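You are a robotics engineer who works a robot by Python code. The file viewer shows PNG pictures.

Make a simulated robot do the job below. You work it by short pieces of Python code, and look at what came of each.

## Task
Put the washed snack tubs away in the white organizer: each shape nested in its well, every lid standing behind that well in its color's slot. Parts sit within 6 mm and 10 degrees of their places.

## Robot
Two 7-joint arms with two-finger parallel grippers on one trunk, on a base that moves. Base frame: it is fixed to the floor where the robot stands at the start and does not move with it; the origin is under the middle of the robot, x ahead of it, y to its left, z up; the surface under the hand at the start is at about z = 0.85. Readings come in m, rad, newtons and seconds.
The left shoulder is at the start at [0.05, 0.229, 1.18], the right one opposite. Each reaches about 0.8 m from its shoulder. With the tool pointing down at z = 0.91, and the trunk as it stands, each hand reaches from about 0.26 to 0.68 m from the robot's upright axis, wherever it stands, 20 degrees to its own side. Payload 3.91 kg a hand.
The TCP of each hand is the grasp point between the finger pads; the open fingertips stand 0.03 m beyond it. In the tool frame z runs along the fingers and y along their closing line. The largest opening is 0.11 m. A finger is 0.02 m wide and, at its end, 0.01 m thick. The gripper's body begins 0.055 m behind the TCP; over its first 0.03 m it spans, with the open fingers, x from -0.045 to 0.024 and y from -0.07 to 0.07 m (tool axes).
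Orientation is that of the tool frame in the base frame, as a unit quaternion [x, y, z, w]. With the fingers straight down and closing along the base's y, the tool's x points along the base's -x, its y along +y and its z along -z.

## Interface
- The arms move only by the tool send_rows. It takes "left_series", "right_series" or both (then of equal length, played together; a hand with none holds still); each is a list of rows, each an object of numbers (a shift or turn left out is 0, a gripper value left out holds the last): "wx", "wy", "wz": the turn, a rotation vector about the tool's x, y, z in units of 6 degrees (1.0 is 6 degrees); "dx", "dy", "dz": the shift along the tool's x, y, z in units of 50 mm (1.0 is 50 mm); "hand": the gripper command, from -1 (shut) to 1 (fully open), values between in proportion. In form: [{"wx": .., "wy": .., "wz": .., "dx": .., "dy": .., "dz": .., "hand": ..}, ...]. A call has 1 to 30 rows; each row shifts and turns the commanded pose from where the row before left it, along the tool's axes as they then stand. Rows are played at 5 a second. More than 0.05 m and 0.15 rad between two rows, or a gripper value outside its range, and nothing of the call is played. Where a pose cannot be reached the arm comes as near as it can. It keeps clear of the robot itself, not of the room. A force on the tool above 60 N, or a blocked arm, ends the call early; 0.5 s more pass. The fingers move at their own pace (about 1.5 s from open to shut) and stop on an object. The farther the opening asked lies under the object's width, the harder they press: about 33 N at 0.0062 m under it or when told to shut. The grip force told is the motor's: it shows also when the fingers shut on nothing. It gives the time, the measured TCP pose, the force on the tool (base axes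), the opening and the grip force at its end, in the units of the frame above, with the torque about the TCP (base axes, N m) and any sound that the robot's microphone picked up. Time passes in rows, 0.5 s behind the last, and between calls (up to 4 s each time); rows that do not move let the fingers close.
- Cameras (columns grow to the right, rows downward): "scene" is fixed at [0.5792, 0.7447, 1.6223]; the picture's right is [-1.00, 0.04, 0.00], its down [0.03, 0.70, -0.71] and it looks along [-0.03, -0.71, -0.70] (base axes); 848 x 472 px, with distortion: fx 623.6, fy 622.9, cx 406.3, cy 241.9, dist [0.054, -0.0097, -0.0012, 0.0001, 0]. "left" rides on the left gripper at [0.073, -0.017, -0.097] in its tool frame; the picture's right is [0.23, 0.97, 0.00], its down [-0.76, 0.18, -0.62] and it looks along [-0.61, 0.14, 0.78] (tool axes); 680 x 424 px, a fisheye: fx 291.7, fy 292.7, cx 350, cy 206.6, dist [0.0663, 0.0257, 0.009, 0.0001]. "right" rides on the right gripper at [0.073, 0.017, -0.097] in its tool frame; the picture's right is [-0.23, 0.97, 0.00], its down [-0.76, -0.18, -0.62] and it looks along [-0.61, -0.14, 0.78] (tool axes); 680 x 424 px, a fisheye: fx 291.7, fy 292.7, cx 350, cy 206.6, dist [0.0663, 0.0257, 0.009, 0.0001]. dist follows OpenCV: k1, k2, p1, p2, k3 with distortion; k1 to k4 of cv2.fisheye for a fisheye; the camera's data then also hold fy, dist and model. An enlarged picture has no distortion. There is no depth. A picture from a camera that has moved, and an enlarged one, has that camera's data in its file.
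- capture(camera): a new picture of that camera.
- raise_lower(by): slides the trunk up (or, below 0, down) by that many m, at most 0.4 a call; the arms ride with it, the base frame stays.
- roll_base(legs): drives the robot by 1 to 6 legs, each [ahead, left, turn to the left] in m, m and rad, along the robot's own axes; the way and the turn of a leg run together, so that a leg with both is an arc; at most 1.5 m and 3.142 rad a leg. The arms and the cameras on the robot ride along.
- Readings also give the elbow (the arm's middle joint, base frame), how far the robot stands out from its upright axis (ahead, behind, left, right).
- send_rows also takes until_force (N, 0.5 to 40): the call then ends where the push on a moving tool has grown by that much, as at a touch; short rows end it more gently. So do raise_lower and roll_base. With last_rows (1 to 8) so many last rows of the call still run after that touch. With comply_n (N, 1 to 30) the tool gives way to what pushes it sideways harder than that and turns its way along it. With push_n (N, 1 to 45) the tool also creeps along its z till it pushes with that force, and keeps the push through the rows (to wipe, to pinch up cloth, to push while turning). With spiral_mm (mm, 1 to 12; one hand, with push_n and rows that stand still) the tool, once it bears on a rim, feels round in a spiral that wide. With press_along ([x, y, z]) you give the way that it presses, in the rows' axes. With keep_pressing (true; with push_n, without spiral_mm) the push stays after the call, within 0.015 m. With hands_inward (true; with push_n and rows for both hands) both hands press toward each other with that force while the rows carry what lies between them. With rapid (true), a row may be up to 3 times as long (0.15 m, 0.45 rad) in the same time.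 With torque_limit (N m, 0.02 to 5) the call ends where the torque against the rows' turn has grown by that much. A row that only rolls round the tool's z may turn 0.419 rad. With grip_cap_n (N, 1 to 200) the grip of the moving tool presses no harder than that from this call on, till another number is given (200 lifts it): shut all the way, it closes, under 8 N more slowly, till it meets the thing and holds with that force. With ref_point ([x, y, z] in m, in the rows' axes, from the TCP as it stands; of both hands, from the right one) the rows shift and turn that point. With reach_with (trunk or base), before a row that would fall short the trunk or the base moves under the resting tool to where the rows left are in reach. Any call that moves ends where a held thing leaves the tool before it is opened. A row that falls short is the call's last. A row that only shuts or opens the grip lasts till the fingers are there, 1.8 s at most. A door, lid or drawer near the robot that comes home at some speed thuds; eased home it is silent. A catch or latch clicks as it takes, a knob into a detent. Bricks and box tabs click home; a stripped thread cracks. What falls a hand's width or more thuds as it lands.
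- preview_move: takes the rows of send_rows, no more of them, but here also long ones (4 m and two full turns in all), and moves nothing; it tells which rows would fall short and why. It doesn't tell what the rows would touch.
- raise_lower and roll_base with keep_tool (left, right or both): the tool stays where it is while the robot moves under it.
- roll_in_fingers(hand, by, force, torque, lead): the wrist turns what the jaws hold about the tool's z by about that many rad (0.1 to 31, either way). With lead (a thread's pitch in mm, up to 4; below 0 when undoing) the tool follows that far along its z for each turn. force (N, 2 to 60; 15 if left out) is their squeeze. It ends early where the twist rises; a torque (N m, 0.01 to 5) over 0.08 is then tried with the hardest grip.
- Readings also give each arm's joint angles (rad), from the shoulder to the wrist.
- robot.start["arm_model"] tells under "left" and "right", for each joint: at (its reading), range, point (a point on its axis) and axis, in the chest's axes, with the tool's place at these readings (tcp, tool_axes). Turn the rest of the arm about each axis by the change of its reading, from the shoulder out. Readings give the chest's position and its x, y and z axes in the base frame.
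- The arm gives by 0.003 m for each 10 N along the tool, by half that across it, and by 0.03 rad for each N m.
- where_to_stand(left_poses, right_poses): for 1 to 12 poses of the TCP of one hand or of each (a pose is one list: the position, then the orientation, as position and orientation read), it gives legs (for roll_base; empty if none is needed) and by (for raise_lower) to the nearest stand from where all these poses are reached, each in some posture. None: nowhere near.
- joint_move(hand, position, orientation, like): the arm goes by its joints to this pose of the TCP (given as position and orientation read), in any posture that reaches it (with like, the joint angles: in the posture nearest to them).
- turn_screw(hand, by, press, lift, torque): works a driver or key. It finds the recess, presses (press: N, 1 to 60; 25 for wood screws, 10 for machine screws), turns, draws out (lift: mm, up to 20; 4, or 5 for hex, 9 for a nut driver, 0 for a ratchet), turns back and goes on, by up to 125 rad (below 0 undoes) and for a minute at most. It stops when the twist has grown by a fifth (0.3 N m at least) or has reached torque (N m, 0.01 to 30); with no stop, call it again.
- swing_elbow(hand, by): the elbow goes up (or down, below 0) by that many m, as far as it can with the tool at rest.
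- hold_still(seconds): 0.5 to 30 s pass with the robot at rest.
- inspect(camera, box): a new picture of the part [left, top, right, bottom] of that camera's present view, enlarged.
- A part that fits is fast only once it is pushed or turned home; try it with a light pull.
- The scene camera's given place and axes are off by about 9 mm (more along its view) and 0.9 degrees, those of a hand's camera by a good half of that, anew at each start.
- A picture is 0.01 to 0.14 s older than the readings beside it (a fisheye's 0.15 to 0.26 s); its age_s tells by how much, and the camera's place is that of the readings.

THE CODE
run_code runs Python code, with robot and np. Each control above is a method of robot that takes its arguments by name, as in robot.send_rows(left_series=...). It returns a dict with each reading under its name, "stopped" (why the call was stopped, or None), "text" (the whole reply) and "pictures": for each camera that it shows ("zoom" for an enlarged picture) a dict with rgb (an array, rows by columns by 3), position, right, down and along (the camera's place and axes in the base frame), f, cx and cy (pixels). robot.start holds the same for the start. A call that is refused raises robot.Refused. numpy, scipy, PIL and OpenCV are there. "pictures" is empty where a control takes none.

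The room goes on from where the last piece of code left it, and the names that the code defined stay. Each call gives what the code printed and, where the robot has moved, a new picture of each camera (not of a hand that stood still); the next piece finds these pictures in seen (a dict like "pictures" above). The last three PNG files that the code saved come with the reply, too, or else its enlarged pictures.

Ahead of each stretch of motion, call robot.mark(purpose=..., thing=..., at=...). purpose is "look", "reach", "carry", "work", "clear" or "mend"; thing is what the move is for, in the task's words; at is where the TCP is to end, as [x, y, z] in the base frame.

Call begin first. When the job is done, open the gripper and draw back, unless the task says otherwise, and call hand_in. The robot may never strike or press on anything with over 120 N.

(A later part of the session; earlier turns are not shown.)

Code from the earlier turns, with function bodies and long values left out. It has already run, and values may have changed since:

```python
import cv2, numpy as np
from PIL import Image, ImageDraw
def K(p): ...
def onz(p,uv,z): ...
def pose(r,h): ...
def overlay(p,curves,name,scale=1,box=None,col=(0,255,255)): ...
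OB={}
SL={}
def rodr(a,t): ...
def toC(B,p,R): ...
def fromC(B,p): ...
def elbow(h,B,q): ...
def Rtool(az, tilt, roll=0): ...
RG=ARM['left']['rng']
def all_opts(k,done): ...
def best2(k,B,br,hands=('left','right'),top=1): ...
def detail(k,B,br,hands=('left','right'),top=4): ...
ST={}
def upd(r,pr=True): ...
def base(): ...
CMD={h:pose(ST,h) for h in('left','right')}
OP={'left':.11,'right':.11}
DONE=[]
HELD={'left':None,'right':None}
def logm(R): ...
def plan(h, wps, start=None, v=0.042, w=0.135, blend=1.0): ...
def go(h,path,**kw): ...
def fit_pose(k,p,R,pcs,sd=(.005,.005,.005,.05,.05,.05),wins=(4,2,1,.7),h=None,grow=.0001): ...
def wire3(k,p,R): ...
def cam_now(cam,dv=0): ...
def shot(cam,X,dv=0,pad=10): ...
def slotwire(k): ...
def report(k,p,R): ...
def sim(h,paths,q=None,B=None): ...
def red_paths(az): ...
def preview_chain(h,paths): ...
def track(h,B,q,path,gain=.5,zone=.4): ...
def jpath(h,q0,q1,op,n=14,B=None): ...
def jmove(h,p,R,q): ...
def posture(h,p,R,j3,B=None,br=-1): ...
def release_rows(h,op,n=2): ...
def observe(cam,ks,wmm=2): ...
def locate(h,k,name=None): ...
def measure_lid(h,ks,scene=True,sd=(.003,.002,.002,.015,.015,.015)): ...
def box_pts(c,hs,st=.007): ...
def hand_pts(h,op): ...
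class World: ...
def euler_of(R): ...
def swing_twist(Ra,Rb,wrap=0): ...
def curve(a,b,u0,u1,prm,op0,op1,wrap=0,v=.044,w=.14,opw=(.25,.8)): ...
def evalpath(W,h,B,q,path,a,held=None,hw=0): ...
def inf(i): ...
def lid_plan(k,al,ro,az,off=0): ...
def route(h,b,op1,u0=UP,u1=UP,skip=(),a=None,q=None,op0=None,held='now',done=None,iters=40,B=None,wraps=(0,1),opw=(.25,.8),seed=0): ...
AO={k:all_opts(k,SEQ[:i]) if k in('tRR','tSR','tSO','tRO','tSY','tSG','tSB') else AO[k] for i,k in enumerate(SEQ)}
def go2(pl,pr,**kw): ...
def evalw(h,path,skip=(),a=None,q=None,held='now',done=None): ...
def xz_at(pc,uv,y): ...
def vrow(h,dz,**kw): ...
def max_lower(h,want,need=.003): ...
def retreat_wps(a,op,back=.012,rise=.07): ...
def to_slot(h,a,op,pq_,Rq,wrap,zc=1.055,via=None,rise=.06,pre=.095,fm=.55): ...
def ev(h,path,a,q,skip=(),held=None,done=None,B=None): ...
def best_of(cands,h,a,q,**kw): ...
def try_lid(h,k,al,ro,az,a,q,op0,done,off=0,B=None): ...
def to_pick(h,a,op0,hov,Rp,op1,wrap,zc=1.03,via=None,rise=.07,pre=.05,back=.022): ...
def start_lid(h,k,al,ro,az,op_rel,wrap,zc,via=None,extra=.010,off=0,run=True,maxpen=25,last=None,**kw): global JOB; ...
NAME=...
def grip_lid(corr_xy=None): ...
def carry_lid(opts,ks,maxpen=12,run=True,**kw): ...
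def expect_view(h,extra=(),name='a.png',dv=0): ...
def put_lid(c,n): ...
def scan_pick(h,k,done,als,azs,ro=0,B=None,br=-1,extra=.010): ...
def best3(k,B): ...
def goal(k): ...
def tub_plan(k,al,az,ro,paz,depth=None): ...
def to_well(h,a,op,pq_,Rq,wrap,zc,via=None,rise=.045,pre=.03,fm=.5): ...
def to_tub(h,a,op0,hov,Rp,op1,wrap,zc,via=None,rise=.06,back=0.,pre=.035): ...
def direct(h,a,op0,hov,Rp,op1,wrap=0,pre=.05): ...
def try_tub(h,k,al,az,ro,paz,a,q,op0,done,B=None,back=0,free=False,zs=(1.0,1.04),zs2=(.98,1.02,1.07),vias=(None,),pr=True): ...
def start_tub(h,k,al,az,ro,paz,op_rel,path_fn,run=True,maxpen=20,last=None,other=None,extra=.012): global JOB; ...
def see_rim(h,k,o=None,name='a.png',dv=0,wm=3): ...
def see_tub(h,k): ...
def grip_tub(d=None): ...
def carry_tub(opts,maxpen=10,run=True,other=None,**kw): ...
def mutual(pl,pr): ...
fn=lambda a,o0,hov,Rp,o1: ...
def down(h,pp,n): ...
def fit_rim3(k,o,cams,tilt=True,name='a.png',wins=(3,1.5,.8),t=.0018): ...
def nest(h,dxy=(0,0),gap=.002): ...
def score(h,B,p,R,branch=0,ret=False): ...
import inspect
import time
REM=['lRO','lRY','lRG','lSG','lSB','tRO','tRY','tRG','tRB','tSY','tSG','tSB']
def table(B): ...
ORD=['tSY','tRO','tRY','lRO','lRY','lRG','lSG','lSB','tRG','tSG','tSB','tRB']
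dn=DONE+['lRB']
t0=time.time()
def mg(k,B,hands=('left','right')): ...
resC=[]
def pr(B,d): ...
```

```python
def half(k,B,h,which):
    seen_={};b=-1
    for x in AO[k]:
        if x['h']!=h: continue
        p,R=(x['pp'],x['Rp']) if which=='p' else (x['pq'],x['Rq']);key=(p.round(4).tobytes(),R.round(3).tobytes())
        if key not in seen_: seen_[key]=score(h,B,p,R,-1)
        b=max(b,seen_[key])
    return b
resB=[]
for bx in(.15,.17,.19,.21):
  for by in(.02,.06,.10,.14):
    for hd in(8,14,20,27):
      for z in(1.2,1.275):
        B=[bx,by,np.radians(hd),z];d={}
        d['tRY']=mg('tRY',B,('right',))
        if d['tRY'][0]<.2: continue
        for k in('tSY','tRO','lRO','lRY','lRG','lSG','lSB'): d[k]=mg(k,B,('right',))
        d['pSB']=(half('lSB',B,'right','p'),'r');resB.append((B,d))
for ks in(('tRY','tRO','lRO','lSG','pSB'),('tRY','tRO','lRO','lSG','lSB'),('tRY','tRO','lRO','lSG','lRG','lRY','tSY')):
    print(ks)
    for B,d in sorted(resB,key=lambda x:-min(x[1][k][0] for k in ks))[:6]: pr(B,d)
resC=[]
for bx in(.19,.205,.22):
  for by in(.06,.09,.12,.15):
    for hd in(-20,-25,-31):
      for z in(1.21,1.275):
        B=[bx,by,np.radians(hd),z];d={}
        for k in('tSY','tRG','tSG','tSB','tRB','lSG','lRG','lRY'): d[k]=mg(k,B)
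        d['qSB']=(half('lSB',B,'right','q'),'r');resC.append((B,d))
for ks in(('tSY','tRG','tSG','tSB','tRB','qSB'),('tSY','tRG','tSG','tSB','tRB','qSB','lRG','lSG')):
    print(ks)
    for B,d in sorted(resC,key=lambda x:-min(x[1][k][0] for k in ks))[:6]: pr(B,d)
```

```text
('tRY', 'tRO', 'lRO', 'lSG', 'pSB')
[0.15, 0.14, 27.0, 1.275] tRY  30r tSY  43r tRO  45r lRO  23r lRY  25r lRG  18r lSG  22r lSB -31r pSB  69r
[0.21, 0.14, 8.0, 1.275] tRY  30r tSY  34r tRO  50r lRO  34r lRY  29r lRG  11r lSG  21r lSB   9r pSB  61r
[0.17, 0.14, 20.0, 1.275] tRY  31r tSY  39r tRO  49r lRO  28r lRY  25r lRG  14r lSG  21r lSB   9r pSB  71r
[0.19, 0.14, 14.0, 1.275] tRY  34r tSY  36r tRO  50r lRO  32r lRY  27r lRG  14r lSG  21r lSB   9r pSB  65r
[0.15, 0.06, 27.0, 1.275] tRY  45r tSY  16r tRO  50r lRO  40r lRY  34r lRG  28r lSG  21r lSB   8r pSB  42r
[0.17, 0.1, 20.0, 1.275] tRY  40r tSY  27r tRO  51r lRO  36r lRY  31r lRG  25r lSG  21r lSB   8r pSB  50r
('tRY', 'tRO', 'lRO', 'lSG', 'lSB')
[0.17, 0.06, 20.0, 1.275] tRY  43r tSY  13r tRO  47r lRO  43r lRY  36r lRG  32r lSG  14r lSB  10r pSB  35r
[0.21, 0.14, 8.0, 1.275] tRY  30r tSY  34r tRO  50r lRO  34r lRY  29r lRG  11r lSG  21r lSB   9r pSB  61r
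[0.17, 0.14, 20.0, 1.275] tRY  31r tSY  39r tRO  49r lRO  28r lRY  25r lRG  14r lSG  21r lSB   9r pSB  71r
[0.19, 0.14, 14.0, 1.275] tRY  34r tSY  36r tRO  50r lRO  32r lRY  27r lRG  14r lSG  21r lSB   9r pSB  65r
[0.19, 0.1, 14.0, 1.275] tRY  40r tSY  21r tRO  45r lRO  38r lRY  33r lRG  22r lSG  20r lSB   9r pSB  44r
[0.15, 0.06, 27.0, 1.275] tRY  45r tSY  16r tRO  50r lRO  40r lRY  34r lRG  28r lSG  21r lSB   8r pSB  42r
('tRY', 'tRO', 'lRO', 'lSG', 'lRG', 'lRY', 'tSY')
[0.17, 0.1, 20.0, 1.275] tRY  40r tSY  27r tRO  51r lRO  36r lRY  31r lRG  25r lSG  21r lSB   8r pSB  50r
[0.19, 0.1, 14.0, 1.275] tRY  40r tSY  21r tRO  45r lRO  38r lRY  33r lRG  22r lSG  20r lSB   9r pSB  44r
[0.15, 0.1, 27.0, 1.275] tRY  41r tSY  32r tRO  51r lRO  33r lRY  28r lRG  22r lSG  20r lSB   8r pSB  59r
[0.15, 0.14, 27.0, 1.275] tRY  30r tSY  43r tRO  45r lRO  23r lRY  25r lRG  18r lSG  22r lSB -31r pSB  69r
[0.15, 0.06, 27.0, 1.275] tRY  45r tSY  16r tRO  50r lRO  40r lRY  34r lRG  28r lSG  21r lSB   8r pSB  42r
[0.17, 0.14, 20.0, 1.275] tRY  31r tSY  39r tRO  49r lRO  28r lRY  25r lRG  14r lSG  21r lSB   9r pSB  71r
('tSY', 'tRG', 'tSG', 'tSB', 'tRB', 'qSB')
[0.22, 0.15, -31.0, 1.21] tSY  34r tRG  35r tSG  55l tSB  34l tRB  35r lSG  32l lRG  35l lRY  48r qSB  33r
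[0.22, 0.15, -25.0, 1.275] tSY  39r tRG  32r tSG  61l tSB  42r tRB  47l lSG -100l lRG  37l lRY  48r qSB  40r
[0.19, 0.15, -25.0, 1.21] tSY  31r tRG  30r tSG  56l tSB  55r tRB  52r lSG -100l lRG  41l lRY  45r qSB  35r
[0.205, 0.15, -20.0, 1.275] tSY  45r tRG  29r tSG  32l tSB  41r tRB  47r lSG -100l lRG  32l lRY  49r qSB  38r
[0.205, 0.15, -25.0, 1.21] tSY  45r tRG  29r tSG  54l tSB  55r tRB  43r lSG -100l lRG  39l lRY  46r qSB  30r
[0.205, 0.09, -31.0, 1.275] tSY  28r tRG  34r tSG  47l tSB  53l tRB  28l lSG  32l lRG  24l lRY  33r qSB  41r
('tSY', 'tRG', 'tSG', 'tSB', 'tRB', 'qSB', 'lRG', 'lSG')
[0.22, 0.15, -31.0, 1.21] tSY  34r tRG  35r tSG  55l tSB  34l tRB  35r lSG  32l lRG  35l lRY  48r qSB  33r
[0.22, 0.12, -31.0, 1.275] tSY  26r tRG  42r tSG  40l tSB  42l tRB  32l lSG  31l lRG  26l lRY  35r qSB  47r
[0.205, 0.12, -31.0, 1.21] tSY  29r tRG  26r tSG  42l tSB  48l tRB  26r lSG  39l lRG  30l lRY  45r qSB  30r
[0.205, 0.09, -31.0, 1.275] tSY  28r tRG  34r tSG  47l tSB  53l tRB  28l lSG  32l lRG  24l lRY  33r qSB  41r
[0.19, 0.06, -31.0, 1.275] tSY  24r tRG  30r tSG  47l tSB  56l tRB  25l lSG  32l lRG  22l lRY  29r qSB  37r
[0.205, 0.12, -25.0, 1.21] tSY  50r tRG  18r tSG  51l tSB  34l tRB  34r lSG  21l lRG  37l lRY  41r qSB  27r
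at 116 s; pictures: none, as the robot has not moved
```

```python
BB=[.18,.10,np.radians(17),1.2795];BC=[.22,.12,np.radians(-30),1.2795];table(BB);table(BC)
BA=base();h='left';a=CMD[h];q0=np.array(ST['left_joint angles'])
def ride(B0,B1,p,R=np.eye(3)):
    pc,Rc=toC(B0,p,R);return fromC(B1,pc),rodr([0,0,1],B1[2])@Rc
def park_path(h,a,op,pp,Rp,op1,back=.022,rise=.07,wrap=0,via=None):
    f=swing_twist(a[1],Rp,wrap);sv=OP[h];OP[h]=op
    w=[(a[0]+[-back*.7,0,.018],a[1],.6,op),(a[0]+[-back,0,rise],f(.05),.9,op)]+([(via,f(.5),1,op)] if via is not None else [])+[(np.array(pp),Rp,1,op1)]
    path=plan(h,w,start=a);OP[h]=sv;return path
for pp in((.57,.16,1.07),(.62,.18,1.06),(.54,.2,1.07),(.66,.16,1.06)):
  for az,tl,ro in((0,45,180),(0,20,180),(0,0,180),(0,0,140),(0,0,220),(-30,25,180)):
    path=park_path(h,a,.07,pp,Rtool(az,tl,ro),.07);pen,i=ev(h,path,a,q0,done=dn);E=elbow(h,BB,i['q'])
    print(pp,(az,tl,ro),inf(i),'atB',ride(BA,BB,pp)[0].round(2),E.round(2))
```

```text
[0.18, 0.1, 17.0, 1.28] lRO  38r lRY  33r lRG  24r lSG  20r lSB  10r tRO  45r tRY  38r tRG -46r tRB  50l tSY  22r tSG -100l tSB  29r
[0.22, 0.12, -30.0, 1.28] lRO -100l lRY  36r lRG  26l lSG  23l lSB -100l tRO  52r tRY -100l tRG  28r tRB  34l tSY  31r tSG  54l tSB  36l
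(0.57, 0.16, 1.07) (0, 45, 180) n=9 pen=30.2 clr=[4.0, 40.0, 254.0] mg=0.0 q4=1.95 ey=0.21 q=[1.9, 0.64, -2.26, 2.51, 0.76, -1.64, -0.73] atB [0.47 0.4  1.07] [0.35 0.57 1.35]
(0.57, 0.16, 1.07) (0, 20, 180) n=9 pen=1.3 clr=[4.0, 40.0, 245.0] mg=0.12 q4=1.95 ey=0.212 q=[1.88, 0.9, -2.03, 2.39, 1.21, -1.4, -1.18] atB [0.47 0.4  1.07] [0.29 0.61 1.33]
(0.57, 0.16, 1.07) (0, 0, 180) n=10 pen=0.0 clr=[4.0, 40.0, 233.0] mg=0.23 q4=1.95 ey=0.212 q=[1.81, 0.96, -1.92, 2.2, 1.6, -1.37, -1.5] atB [0.47 0.4  1.07] [0.27 0.62 1.32]
(0.57, 0.16, 1.07) (0, 0, 140) n=12 pen=0.0 clr=[4.0, 40.0, 224.0] mg=0.26 q4=1.95 ey=0.212 q=[1.68, 0.98, -1.76, 2.2, 1.56, -1.45, -0.8] atB [0.47 0.4  1.07] [0.27 0.62 1.3 ]
(0.57, 0.16, 1.07) (0, 0, 220) n=12 pen=0.0 clr=[4.0, 40.0, 241.0] mg=0.2 q4=1.95 ey=0.212 q=[1.97, 0.92, -2.1, 2.2, 1.65, -1.27, -2.2] atB [0.47 0.4  1.07] [0.27 0.61 1.35]
(0.57, 0.16, 1.07) (-30, 25, 180) n=9 pen=6.3 clr=[4.0, 40.0, 253.0] mg=0.03 q4=1.95 ey=0.211 q=[2.03, 1.02, -2.24, 2.48, 1.04, -1.14, -1.66] atB [0.47 0.4  1.07] [0.24 0.63 1.35]
(0.62, 0.18, 1.06) (0, 45, 180) n=9 pen=3.0 clr=[4.0, 40.0, 253.0] mg=0.07 q4=1.95 ey=0.211 q=[1.88, 0.86, -2.29, 2.44, 0.62, -1.52, -0.95] atB [0.49 0.45 1.06] [0.29 0.61 1.33]
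(0.62, 0.18, 1.06) (0, 20, 180) n=9 pen=0.0 clr=[4.0, 40.0, 243.0] mg=0.2 q4=1.95 ey=0.211 q=[1.92, 0.99, -2.12, 2.27, 1.19, -1.3, -1.37] atB [0.49 0.45 1.06] [0.26 0.62 1.33]
(0.62, 0.18, 1.06) (0, 0, 180) n=10 pen=0.0 clr=[4.0, 40.0, 233.0] mg=0.27 q4=1.95 ey=0.212 q=[1.84, 1.0, -1.99, 2.05, 1.61, -1.33, -1.69] atB [0.49 0.45 1.06] [0.26 0.63 1.32]
(0.62, 0.18, 1.06) (0, 0, 140) n=12 pen=0.0 clr=[4.0, 40.0, 224.0] mg=0.27 q4=1.95 ey=0.212 q=[1.7, 1.03, -1.82, 2.05, 1.56, -1.41, -0.99] atB [0.49 0.45 1.06] [0.25 0.63 1.3 ]
(0.62, 0.18, 1.06) (0, 0, 220) n=12 pen=0.0 clr=[4.0, 40.0, 241.0] mg=0.24 q4=1.95 ey=0.212 q=[1.98, 0.96, -2.17, 2.05, 1.67, -1.24, -2.4] atB [0.49 0.45 1.06] [0.26 0.62 1.35]
(0.62, 0.18, 1.06) (-30, 25, 180) n=9 pen=1.6 clr=[4.0, 40.0, 252.0] mg=0.12 q4=1.95 ey=0.211 q=[2.03, 1.12, -2.28, 2.34, 1.07, -1.05, -1.88] atB [0.49 0.45 1.06] [0.21 0.63 1.33]
(0.54, 0.2, 1.07) (0, 45, 180) n=9 pen=335.9 clr=[4.0, 40.0, 254.0] mg=0.0 q4=1.95 ey=0.211 q=[2.03, 0.46, -2.46, 2.51, 0.83, -1.53, -0.53] atB [0.42 0.41 1.07] [0.37 0.53 1.39]
(0.54, 0.2, 1.07) (0, 20, 180) n=9 pen=80.2 clr=[4.0, 40.0, 251.0] mg=0.0 q4=1.95 ey=0.211 q=[1.93, 1.01, -2.1, 2.51, 1.19, -1.42, -1.18] atB [0.42 0.41 1.07] [0.25 0.63 1.33]
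(0.54, 0.2, 1.07) (0, 0, 180) n=10 pen=1.1 clr=[4.0, 40.0, 244.0] mg=0.12 q4=1.95 ey=0.212 q=[1.86, 1.11, -1.97, 2.36, 1.56, -1.38, -1.48] atB [0.42 0.41 1.07] [0.23 0.64 1.32]
(0.54, 0.2, 1.07) (0, 0, 140) n=12 pen=0.5 clr=[4.0, 40.0, 238.0] mg=0.14 q4=1.95 ey=0.212 q=[1.71, 1.13, -1.81, 2.36, 1.54, -1.45, -0.78] atB [0.42 0.41 1.07] [0.22 0.64 1.3 ]
(0.54, 0.2, 1.07) (0, 0, 220) n=12 pen=2.7 clr=[4.0, 40.0, 247.0] mg=0.1 q4=1.95 ey=0.212 q=[2.04, 1.06, -2.17, 2.36, 1.6, -1.28, -2.18] atB [0.42 0.41 1.07] [0.23 0.63 1.34]
(0.54, 0.2, 1.07) (-30, 25, 180) n=9 pen=270.4 clr=[4.0, 40.0, 254.0] mg=0.0 q4=1.95 ey=0.211 q=[2.08, 1.15, -2.31, 2.51, 1.08, -1.13, -1.78] atB [0.42 0.41 1.07] [0.2  0.64 1.34]
(0.66, 0.16, 1.06) (0, 45, 180) n=10 pen=0.0 clr=[4.0, 40.0, 248.0] mg=0.22 q4=1.95 ey=0.21 q=[1.87, 0.82, -2.25, 2.29, 0.67, -1.43, -1.04] atB [0.53 0.46 1.06] [0.3  0.6  1.33]
(0.66, 0.16, 1.06) (0, 20, 180) n=10 pen=0.0 clr=[4.0, 40.0, 234.0] mg=0.27 q4=1.95 ey=0.212 q=[1.89, 0.91, -2.1, 2.1, 1.24, -1.26, -1.46] atB [0.53 0.46 1.06] [0.28 0.62 1.33]
(0.66, 0.16, 1.06) (0, 0, 180) n=10 pen=0.0 clr=[4.0, 40.0, 224.0] mg=0.29 q4=1.87 ey=0.212 q=[1.81, 0.91, -1.97, 1.87, 1.65, -1.33, -1.79] atB [0.53 0.46 1.06] [0.29 0.62 1.32]
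(0.66, 0.16, 1.06) (0, 0, 140) n=12 pen=0.0 clr=[4.0, 40.0, 213.0] mg=0.28 q4=1.87 ey=0.212 q=[1.68, 0.93, -1.81, 1.87, 1.59, -1.41, -1.08] atB [0.53 0.46 1.06] [0.28 0.62 1.3 ]
(0.66, 0.16, 1.06) (0, 0, 220) n=12 pen=0.0 clr=[4.0, 40.0, 233.0] mg=0.29 q4=1.87 ey=0.212 q=[1.93, 0.86, -2.14, 1.87, 1.72, -1.24, -2.5] atB [0.53 0.46 1.06] [0.29 0.61 1.35]
(0.66, 0.16, 1.06) (-30, 25, 180) n=10 pen=0.4 clr=[4.0, 40.0, 248.0] mg=0.22 q4=1.95 ey=0.212 q=[2.0, 1.02, -2.25, 2.18, 1.15, -0.99, -1.95] atB [0.53 0.46 1.06] [0.24 0.63 1.34]
at 116 s; pictures: none, as the robot has not moved
```

```python
ims=[robot.start['pictures']['left']['rgb'],robot.start['pictures']['right']['rgb'],robot.capture(camera='left')['pictures']['left']['rgb'],robot.capture(camera='right')['pictures']['right']['rgb']]
Image.fromarray(np.vstack([np.hstack(ims[:2]),np.hstack(ims[2:])])).save('a.png')
Image.fromarray(robot.start['pictures']['scene']['rgb']).save('b.png')
print({k:v for k,v in robot.start.items() if k in('left_position','right_position','left_elbow','right_elbow','stands out')})
```

```text
{'left_position': [0.2489, 0.1481, 1.2059], 'left_elbow': [0.2154, 0.4378, 1.3403], 'right_position': [0.4055, -0.0943, 1.1315], 'right_elbow': [0.3246, -0.368, 1.2266], 'stands out': [0.451, 0.295, 0.5, 0.431]}
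at 116 s; pictures: a.png, b.png
```

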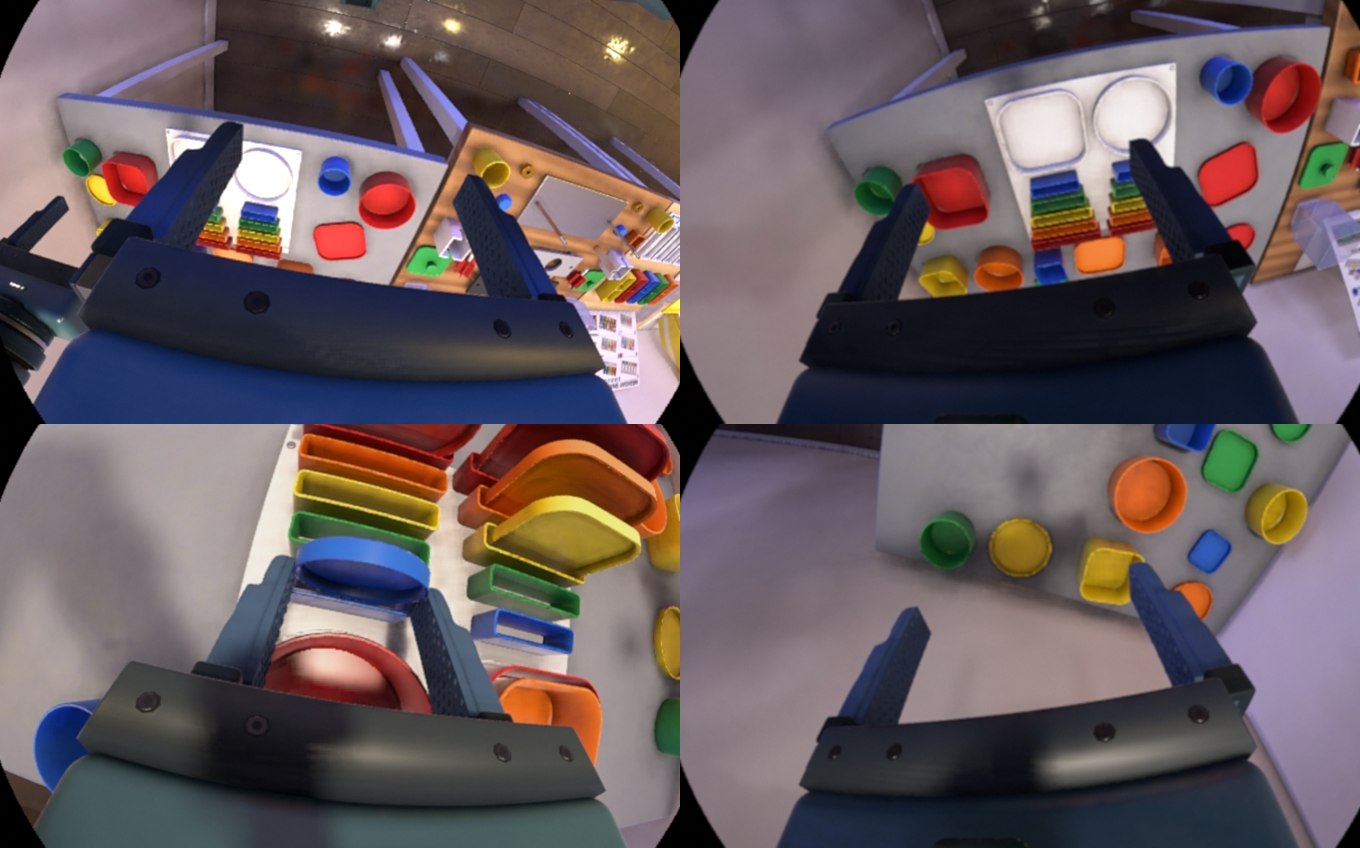

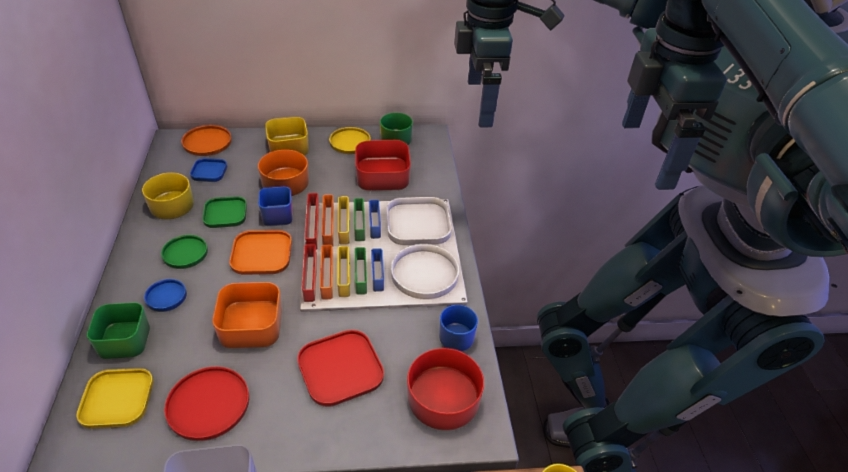

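```python
h='left';HELD[h]=None;DONE.append('lRB')
pk=np.array([.58,.165,1.085]);path=release_rows(h,.071)+park_path(h,CMD[h],.071,pk,Rtool(0,0,150),.071);i=evalw(h,path)
if i['pen']<10 and preview_chain(h,[path]):
    robot.mark(purpose='clear',thing=NAME['lRB'],at=pk.tolist());r=go(h,path)
print(NAME)
```

```text
n=12 pen=0.1 clr=[4.0, 40.0, 226.0] mg=0.25 q4=1.93 ey=0.213 q=[1.74, 1.0, -1.78, 2.17, 1.61, -1.46, -1.02]
   hand [4, 5, 15, 38, 40, 40, 40, 40, 40, 40, 40, 40]
preview: every row is in reach 
t=119.3 left stopped=None p=[0.5787 0.1643 1.0875] err=[-1.3 -0.7  2.5] rot=[-0.28  0.16  0.13] F=[0.5, 0.3, -0.3] open=0.071 grip=0.1 q=[ 1.69  1.   -1.71  2.17  1.6  -1.5  -1.02] E=[0.5685, 0.4616, 1.2944] chest=[0.1555, 0.1275, 1.2781]
  > left joints allow a turn about the tool's z of: [1.92, -4.014]
{'lRO': 'orange round lid', 'lSB': 'blue square lid', 'lRY': 'yellow round lid', 'lSG': 'green square lid', 'lRG': 'green round lid', 'lSO': 'orange square lid', 'lRB': 'blue round lid', 'lSY': 'yellow square lid', 'lRR': 'red round lid', 'lSR': 'red square lid', 'tSY': 'yellow square tub', 'tRG': 'green round tub', 'tSR': 'red square tub', 'tRO': 'orange round tub', 'tRY': 'yellow round tub', 'tSB': 'blue square tub', 'tSO': 'orange square tub', 'tSG': 'green square tub', 'tRB': 'blue round tub', 'tRR': 'red round tub'}
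at 119 s; pictures: scene, left
```

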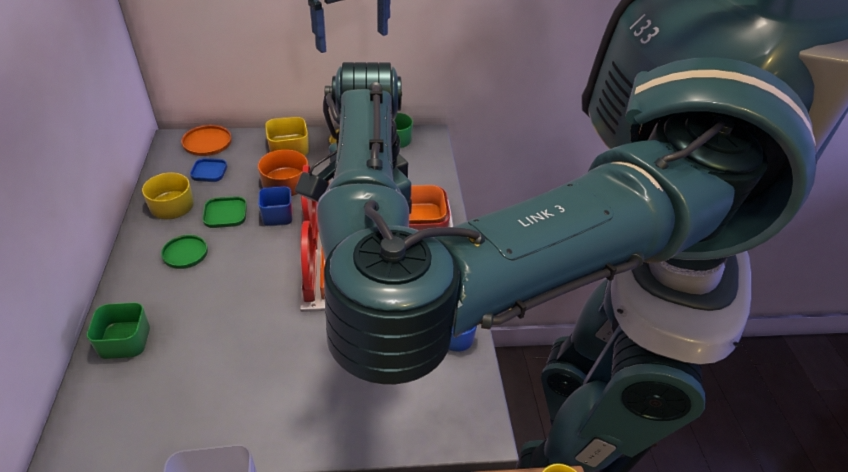

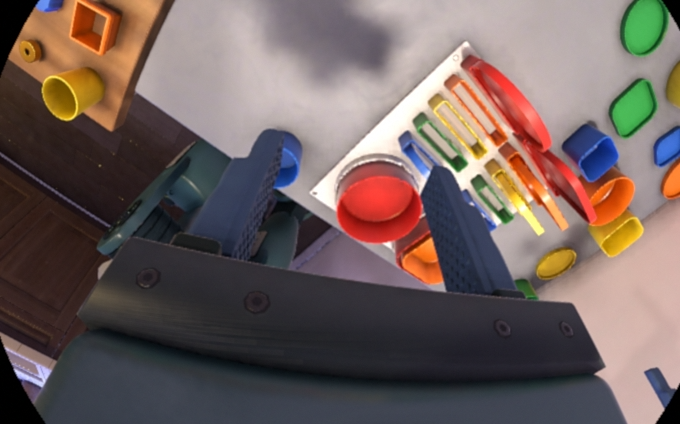

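```python
p_,R_=goal('lRB');X=np.vstack(wire3('lRB',p_,R_)+slotwire('lRB'));z=shot('left',X,pad=25);overlay(z,wire3('lRB',p_,R_),'a.png',1.2)
for k in('tRO','tRY','lRO','lRY','lRG','lSG'): detail(k,BB,{'left':-1,'right':-1},('right',),3)
print('normal wrist')
for k in('tRO','tRY','tSY'): detail(k,BB,{'left':-1,'right':1},('right',),5)
```

```text
tRO right (20, 0, -90, -135) m 0.50/0.45 clr body 40/fin1 28 turn 44 [ 1.5  1.  -2.1  1.4  1.3 -1.2  2.4] [ 1.5  0.6 -2.1  2.1  1.5 -1.3 -2.2] [ 0.53 -0.3   1.26] [ 0.59 -0.18  1.25]
tRO right (30, 0, -90, -135) m 0.55/0.54 clr body 22/fin-1 26 turn 44 [ 1.3  1.  -1.8  1.4  1.1 -1.5  2.5] [ 1.4  0.5 -2.   1.9  1.7 -1.4 -2.3] [ 0.54 -0.29  1.23] [ 0.6  -0.16  1.24]
tRO right (20, 0, 135, -180) m 0.49/0.42 clr tip-1 14/fin1 26 turn 46 [ 1.4  1.  -2.1  1.   2.2 -1.2 -2.3] [ 1.5  0.8 -2.1  2.1  1.6 -1.1 -1.6] [ 0.53 -0.3   1.25] [ 0.58 -0.23  1.25]
tRY right (30, 0, 0, -135) m 0.38/0.54 clr tip-1 41/fin-1 26 turn 134 [ 1.4  0.7 -2.1  0.7  1.7 -0.5  0.4] [ 1.5  0.5 -2.   1.9  1.7 -1.5 -2.3] [ 0.58 -0.21  1.22] [ 0.6  -0.16  1.24]
tRY right (30, 0, 0, 135) m 0.38/0.37 clr tip-1 41/fin-1 26 turn 136 [ 1.4  0.7 -2.1  0.7  1.7 -0.5  0.4] [ 1.5  1.  -2.1  2.1  1.7 -0.8 -1.2] [ 0.58 -0.21  1.22] [ 0.54 -0.3   1.25]
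tRY right (30, 0, 0, -180) m 0.38/0.55 clr tip-1 41/fin1 26 turn 179 [ 1.4  0.7 -2.1  0.7  1.7 -0.5  0.4] [ 1.4  0.8 -1.9  2.   1.8 -1.2 -1.8] [ 0.58 -0.21  1.22] [ 0.57 -0.24  1.23]
lRO right (45, 0, -30, 0) m 0.38/0.38 clr fin1 16/fin1 8 turn 158 [ 1.2  0.9 -2.1  0.7  0.9 -0.4  1.5] [ 1.3  0.7 -2.2  2.1  0.2 -1.5 -1. ] [ 0.54 -0.27  1.2 ] [ 0.58 -0.21  1.21]
lRO right (45, 180, -30, 0) m 0.38/0.38 clr fin-1 16/fin-1 8 turn 158 [ 1.2  0.9 -2.1  0.7  0.9 -0.4 -1.6] [ 1.3  0.7 -2.2  2.1  0.2 -1.5  2.2] [ 0.54 -0.27  1.2 ] [ 0.58 -0.21  1.21]
lRO right (50, 0, -30, 0) m 0.43/0.38 clr cam 14/fin1 7 turn 158 [ 1.2  0.9 -2.1  0.8  0.6 -0.4  1.8] [ 1.4  0.7 -2.2  2.1  0.3 -1.4 -1. ] [ 0.54 -0.27  1.19] [ 0.58 -0.21  1.22]
lRY right (50, 180, -135, 0) m 0.39/0.33 clr fin1 16/cam 15 turn 98 [ 1.2  1.  -2.   1.1  1.4 -1.6 -0.3] [ 1.3  0.7 -2.2  2.2  0.3 -1.5  2.2] [ 0.52 -0.3   1.21] [ 0.58 -0.21  1.21]
lRY right (50, 180, -120, 0) m 0.39/0.33 clr tip1 13/cam 15 turn 104 [ 1.2  1.1 -2.   1.3  1.2 -1.6 -0.3] [ 1.3  0.7 -2.2  2.2  0.3 -1.5  2.2] [ 0.51 -0.32  1.21] [ 0.58 -0.21  1.21]
lRY right (50, 180, -105, 0) m 0.34/0.33 clr tip1 5/cam 15 turn 111 [ 1.3  1.1 -2.2  1.5  1.1 -1.5 -0.3] [ 1.3  0.7 -2.2  2.2  0.3 -1.5  2.2] [ 0.51 -0.32  1.23] [ 0.58 -0.21  1.21]
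lRG right (50, 180, 60, 0) m 0.26/0.24 clr fin-1 17/fin-1 14 turn 139 [ 1.   0.7 -1.4  0.6  2.6 -0.7  1.6] [ 1.4  0.6 -2.3  2.2  0.3 -1.5  2.3] [ 0.55 -0.21  1.14] [ 0.59 -0.19  1.21]
lRG right (50, 0, -45, 0) m 0.32/0.24 clr cam 13/fin1 14 turn 148 [ 1.3  0.2 -2.2  0.7  0.9 -1.1  2.1] [ 1.4  0.6 -2.3  2.2  0.3 -1.5 -0.8] [ 0.58 -0.07  1.17] [ 0.59 -0.19  1.21]
lRG right (50, 180, -45, 0) m 0.32/0.24 clr fin-1 16/fin-1 14 turn 148 [ 1.3  0.2 -2.2  0.7  0.9 -1.1 -1.1] [ 1.4  0.6 -2.3  2.2  0.3 -1.5  2.3] [ 0.58 -0.07  1.17] [ 0.59 -0.19  1.21]
lSG right (35, 0, -86, 0) m 0.20/0.22 clr fin-1 9/rail 10 turn 122 [ 1.3  0.3 -2.3  0.6  1.6 -1.3  2.2] [ 1.1  1.1 -2.3  2.3 -0.4 -1.5 -0.9] [ 0.59 -0.1   1.19] [ 0.5  -0.32  1.19]
lSG right (40, 0, -86, 0) m 0.09/0.19 clr fin-1 9/fin1 17 turn 122 [ 1.3  0.2 -2.4  0.4  1.7 -1.3  2.2] [ 1.2  1.1 -2.3  2.3 -0.3 -1.4 -0.9] [ 0.59 -0.08  1.18] [ 0.5  -0.32  1.21]
normal wrist
tRO right (20, 0, -135, -135) m 0.61/0.45 clr car-1 25/fin1 28 turn 1 [ 1.4  1.  -1.9  1.2 -1.6  1.4 -0.3] [ 1.5  0.6 -2.1  2.1 -1.6  1.3  1. ] [ 0.55 -0.28  1.24] [ 0.59 -0.18  1.25]
tRO right (30, 0, -135, -135) m 0.47/0.54 clr car-1 25/fin-1 26 turn 1 [ 1.4  0.8 -2.   1.  -1.5  1.5 -0.3] [ 1.4  0.5 -2.   1.9 -1.4  1.4  0.9] [ 0.57 -0.24  1.23] [ 0.6  -0.16  1.24]
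tRO right (20, 0, -90, -135) m 0.50/0.45 clr body 40/fin1 28 turn 44 [ 1.5  1.  -2.1  1.4 -1.8  1.2 -0.8] [ 1.5  0.6 -2.1  2.1 -1.6  1.3  1. ] [ 0.53 -0.3   1.26] [ 0.59 -0.18  1.25]
tRO right (30, 0, -90, -90) m 0.58/0.43 clr body 22/fin1 11 turn 1 [ 1.4  1.  -2.   1.4 -2.   1.4 -0.7] [ 1.5  0.3 -2.1  2.  -1.7  1.5  0.4] [ 0.54 -0.28  1.24] [ 0.6  -0.1   1.25]
tRO right (30, 0, -135, -180) m 0.47/0.56 clr car-1 25/fin1 24 turn 44 [ 1.4  0.8 -2.   1.  -1.5  1.5 -0.3] [ 1.4  0.8 -1.9  2.  -1.4  1.2  1.3] [ 0.57 -0.24  1.23] [ 0.57 -0.24  1.23]
tRY right (30, 0, 0, -90) m 0.31/0.43 clr tip-1 41/fin1 18 turn 89 [ 1.3  0.7 -1.9  0.7 -1.6  0.6 -2.7] [ 1.5  0.3 -2.1  2.  -1.7  1.6  0.4] [ 0.58 -0.22  1.21] [ 0.6  -0.1   1.25]
tRY right (30, 0, 0, -135) m 0.31/0.54 clr tip-1 41/fin-1 26 turn 134 [ 1.3  0.7 -1.9  0.7 -1.6  0.6 -2.7] [ 1.5  0.5 -2.   1.9 -1.4  1.5  0.9] [ 0.58 -0.22  1.21] [ 0.6  -0.16  1.24]
tRY right (30, 0, 0, 135) m 0.31/0.37 clr tip-1 41/fin-1 26 turn 136 [ 1.3  0.7 -1.9  0.7 -1.6  0.6 -2.7] [ 1.5  1.  -2.1  2.1 -1.5  0.8  2. ] [ 0.58 -0.22  1.21] [ 0.54 -0.3   1.25]
tRY right (30, 0, 0, -180) m 0.31/0.55 clr tip-1 41/fin1 26 turn 179 [ 1.3  0.7 -1.9  0.7 -1.6  0.6 -2.7] [ 1.4  0.8 -1.9  2.  -1.4  1.2  1.3] [ 0.58 -0.22  1.21] [ 0.57 -0.24  1.23]
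tRY right (30, 0, 0, -45) m 0.31/0.16 clr tip-1 41/fin1 26 turn 44 [ 1.3  0.7 -1.9  0.7 -1.6  0.6 -2.7] [ 1.7  0.1 -2.4  2.3 -2.   1.4  0.1] [ 0.58 -0.22  1.21] [ 0.6  -0.04  1.3 ]
tSY right (30, 0, -80, -90) m 0.27/0.22 clr tip-1 40/fin1 26 turn 9 [ 1.5  1.2 -2.2  1.4 -2.   1.1 -1. ] [ 1.6  0.7 -2.3  2.3 -1.9  1.5  0.4] [ 0.51 -0.33  1.26] [ 0.58 -0.22  1.27]
tSY right (30, 0, -80, 180) m 0.27/0.31 clr tip-1 40/cam 22 turn 99 [ 1.5  1.2 -2.2  1.4 -2.   1.1 -1. ] [ 1.6  1.1 -2.2  2.1 -1.4  1.2  1.1] [ 0.51 -0.33  1.26] [ 0.51 -0.33  1.27]
tSY right (20, 0, -80, 180) m 0.22/0.22 clr tip-1 40/fin1 28 turn 99 [ 1.7  1.2 -2.3  1.3 -1.7  1.  -1.2] [ 1.7  1.2 -2.3  2.2 -1.6  1.1  1.2] [ 0.5  -0.34  1.28] [ 0.5  -0.34  1.28]
tSY right (20, 0, -80, -90) m 0.22/0.14 clr tip-1 40/fin1 28 turn 9 [ 1.7  1.2 -2.3  1.3 -1.7  1.  -1.2] [ 1.6  0.9 -2.4  2.4 -2.   1.4  0.3] [ 0.5  -0.34  1.28] [ 0.56 -0.27  1.28]
tSY right (0, 0, -80, -90) m 0.17/0.08 clr tip-1 39/fin1 30 turn 9 [ 1.6  1.2 -2.3  1.1 -1.2  1.  -1.6] [ 1.7  1.3 -2.4  2.4 -2.1  1.1  0. ] [ 0.49 -0.34  1.27] [ 0.48 -0.35  1.28]
at 119 s; pictures: a.png
```

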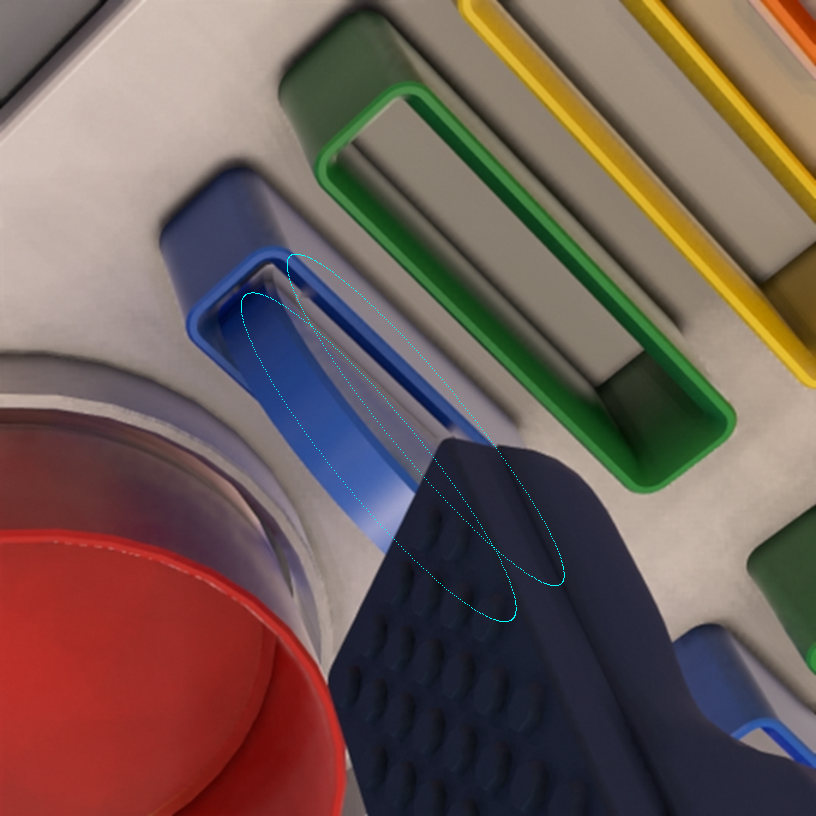

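```python
pc=cam_now('scene');Bn=base()
for z in(.35,.4,.45,.5,.55,.6):
    P=onz(pc,[(655,401),(566,382)],z);print(z,[toC(Bn,p,np.eye(3))[0][:2].round(3) for p in P],P[:,:2].round(3).tolist())
r=robot.capture(camera='scene');Image.fromarray(r['pictures']['scene']['rgb'][230:,440:]).resize((1224,726),Image.LANCZOS).save('a.png')
r=robot.inspect(camera='left',box=[0,80,340,400]);Image.fromarray(np.clip(r['pictures']['zoom']['rgb'].astype(float)*1.8,0,255).astype(np.uint8)).save('b.png')
```

```text
0.35 [array([-0.146, -0.219]), array([ 0.053, -0.191])] [[-0.069, -0.01], [0.124, -0.069]]
0.4 [array([-0.135, -0.181]), array([ 0.056, -0.155])] [[-0.043, 0.019], [0.142, -0.037]]
0.45 [array([-0.124, -0.144]), array([ 0.059, -0.119])] [[-0.018, 0.049], [0.16, -0.005]]
0.5 [array([-0.113, -0.106]), array([ 0.063, -0.082])] [[0.008, 0.078], [0.178, 0.027]]
0.55 [array([-0.102, -0.069]), array([ 0.066, -0.046])] [[0.034, 0.108], [0.196, 0.059]]
0.6 [array([-0.091, -0.031]), array([ 0.069, -0.009])] [[0.059, 0.137], [0.214, 0.09]]
at 119 s; pictures: a.png, b.png
```

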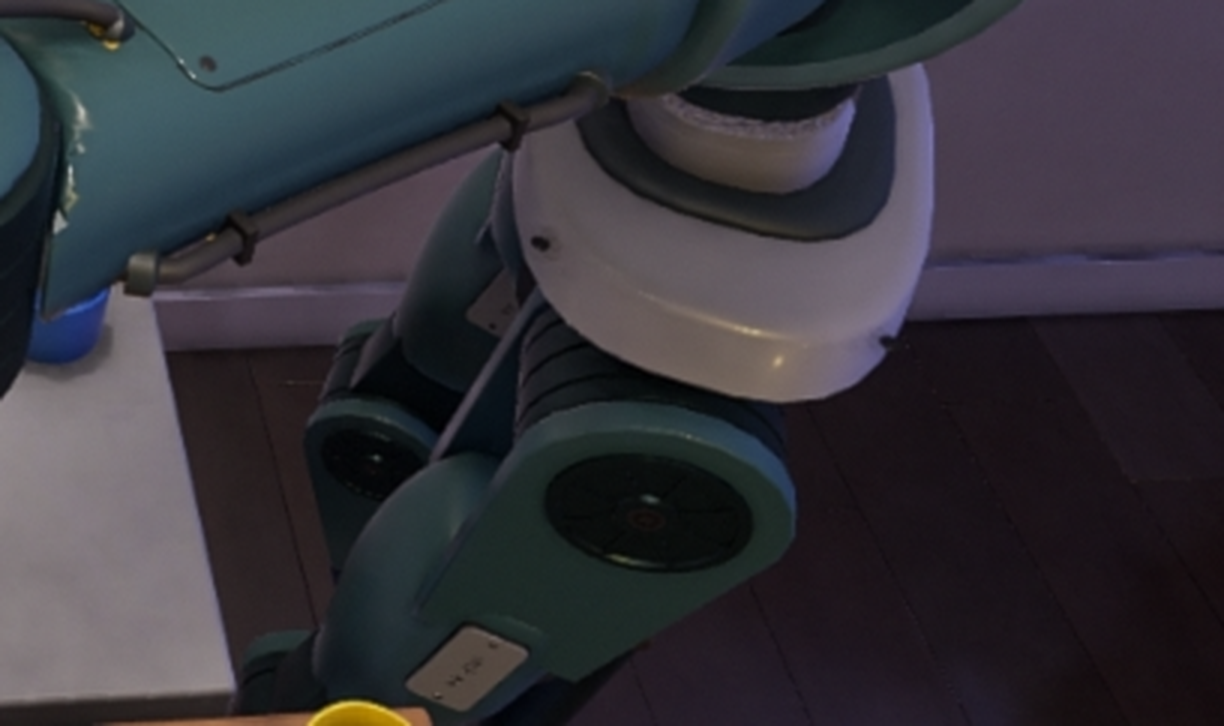

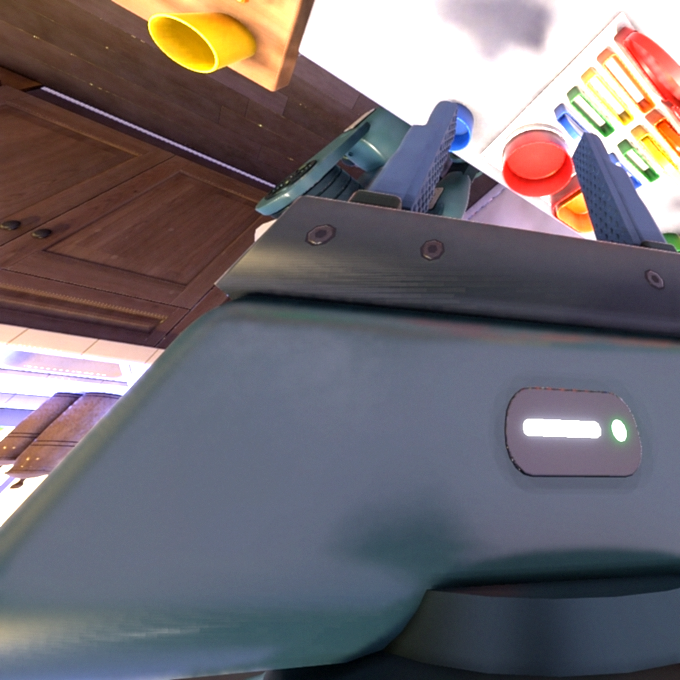

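```python
def arc_leg(B0,B1):
    th=B1[2]-B0[2];d=np.array([B1[0]-B0[0],B1[1]-B0[1]]);a=-(B0[2]+th/2);s=np.sinc(th/2/np.pi)
    return [float((np.cos(a)*d[0]-np.sin(a)*d[1])/s),float((np.sin(a)*d[0]+np.cos(a)*d[1])/s),float(th)]
def roll_to(B1,purpose,thing,at):
    B0=base();old=dict(CMD);leg=arc_leg(B0,B1);print('leg',np.round(leg,4));robot.mark(purpose=purpose,thing=thing,at=[float(x) for x in at])
    r=upd(robot.roll_base(legs=[leg]),False);B2=base();print(r['stopped'],np.round(B2,4),np.degrees(B2[2]),r['robot x, y, heading'])
    for h in('left','right'):
        p,R=ride(B0,B2,*old[h]);pm,Rm=pose(r,h);print(h,'ridden',p,'read-ridden',((pm-p)*1000).round(1),np.degrees(logm(Rm@R.T)).round(2));CMD[h]=(p,R)
    return r
BB=[.178,.098,np.radians(17),1.2795]
r=roll_to(BB,'reach',NAME['tRO'],[.74,-.223,.92]);print(r['text'])
```

```text
leg [ 0.025  -0.0285  0.7278]
None [0.1776 0.0979 0.2794 1.2775] 16.009932328576085 [0.1762, 0.0973, 0.277]
left ridden [0.4749 0.4032 1.0844] read-ridden [-0.9 -0.3  2.5] [ 0.07 -0.09  0.07]
right ridden [0.7771 0.0827 1.1394] read-ridden [ 0.8 -1.6  2.6] [-0.13 -0.09  0.18]
time_s: 121.8
left_position: [0.474, 0.4029, 1.0869]
left_orientation: [0.815, 0.579, 0.001, 0.0]
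left_wrist_force: [0.1, -0.1, 0.0]
left_moment: [0.0, -0.02, -0.05]
left_opening: 0.071
left_gripper_force: 0.2
left_joint angles: [1.688, 1.0, -1.712, 2.173, 1.599, -1.499, -1.018]
left_elbow: [0.2701, 0.6237, 1.2922]
right_position: [0.7779, 0.0811, 1.142]
right_orientation: [0.166, 0.986, -0.001, 0.001]
right_wrist_force: [-1.2, 0.0, 0.3]
right_moment: [0.04, -0.02, -0.01]
right_opening: 0.1101
right_gripper_force: 0.0
right_joint angles: [1.623, 0.492, -1.48, 1.192, -1.573, 1.693, -1.827]
right_elbow: [0.5967, -0.1546, 1.2927]
trunk travel left (down, up): [-0.498, 0.005]
robot x, y, heading: [0.1762, 0.0973, 0.277]
stands out: [0.624, 0.295, 0.54, 0.423]
chest position: [0.1776, 0.0979, 1.2775]
chest axes: [[0.9612, 0.2758, 0.0002], [-0.2758, 0.9612, 0.0], [-0.0002, -0.0001, 1.0]]
at 122 s; pictures: scene, right, left
```

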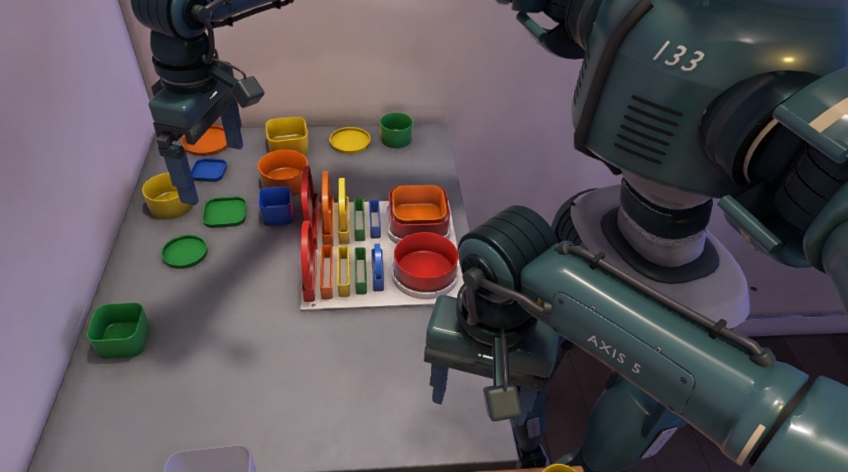

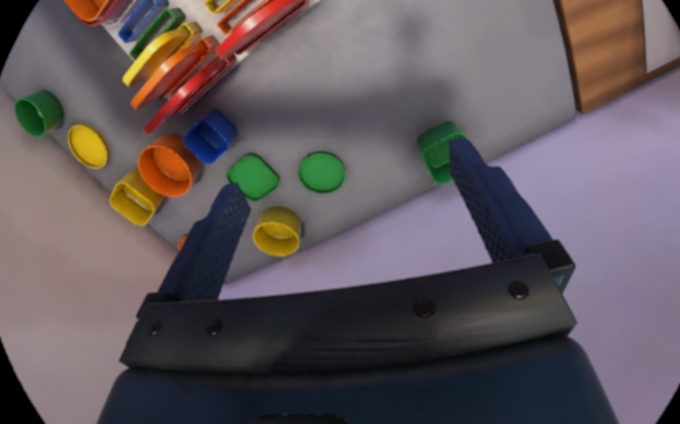

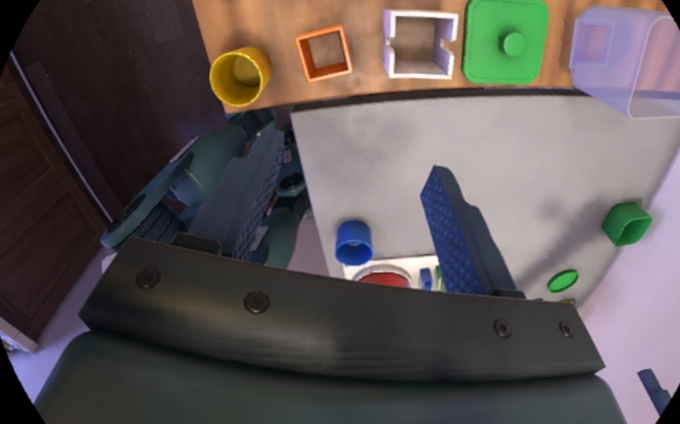

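```python
def check_lid(k,cams=('scene',),name=None):
    p_,R_=goal(k);X=np.vstack(wire3(k,p_,R_)+slotwire(k));zs=[shot(c,X) for c in cams];zs=[z for z in zs if z is not None]
    p3,R3=fit_pose(k,p_,R_,zs,sd=(.004,.003,.0005,.05,.15,.08),wins=(6,4,2,1),h=None);c,n=report(k,p3,R3)
    ims=[overlay(z,wire3(k,p3,R3),None,.9) for z in zs]
    return ims
ims=[]
for k in('lRB','lSY','lSO'): ims+=check_lid(k)
im=Image.new('RGB',(sum(min(i.width,500) for i in ims),max(i.height for i in ims)));u=0
for i in ims:
    w=min(i.width,500);im.paste(i.crop(((i.width-w)//2,0,(i.width+w)//2,i.height)),(u,0));u+=w
im.save('a.png')
r=robot.inspect(camera='scene',box=[290,160,470,310]);Image.fromarray(r['pictures']['zoom']['rgb']).resize((1696,944),Image.LANCZOS).save('b.png');print(r['pictures']['zoom']['rgb'].shape)
```

```text
lRB fit d [ 0.1 21.2  0. ] rot [ 0.1 -5.   7.2] n [89] med 0.22
lRB centre off [ 0.4 21.2  0. ] bottom x off 3.1 yaw 7.1 lean -4.9 
lSY fit d [-1.5  3.2 -0. ] rot [-8.9  3.7 -1. ] n [93] med 0.21
lSY centre off [-1.5  3.3 -0. ] bottom x off -4.3 yaw -1.3 lean 3.7 spin -8.8
lSO fit d [ 1.8 -0.   0.1] rot [-21.7  -1.7  -2.5] n [76] med 0.13
lSO centre off [ 1.8 -0.   0.1] bottom x off 3.4 yaw -2.2 lean -1.9 spin -21.7
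(475, 848, 3)
at 122 s; pictures: a.png, b.png
```

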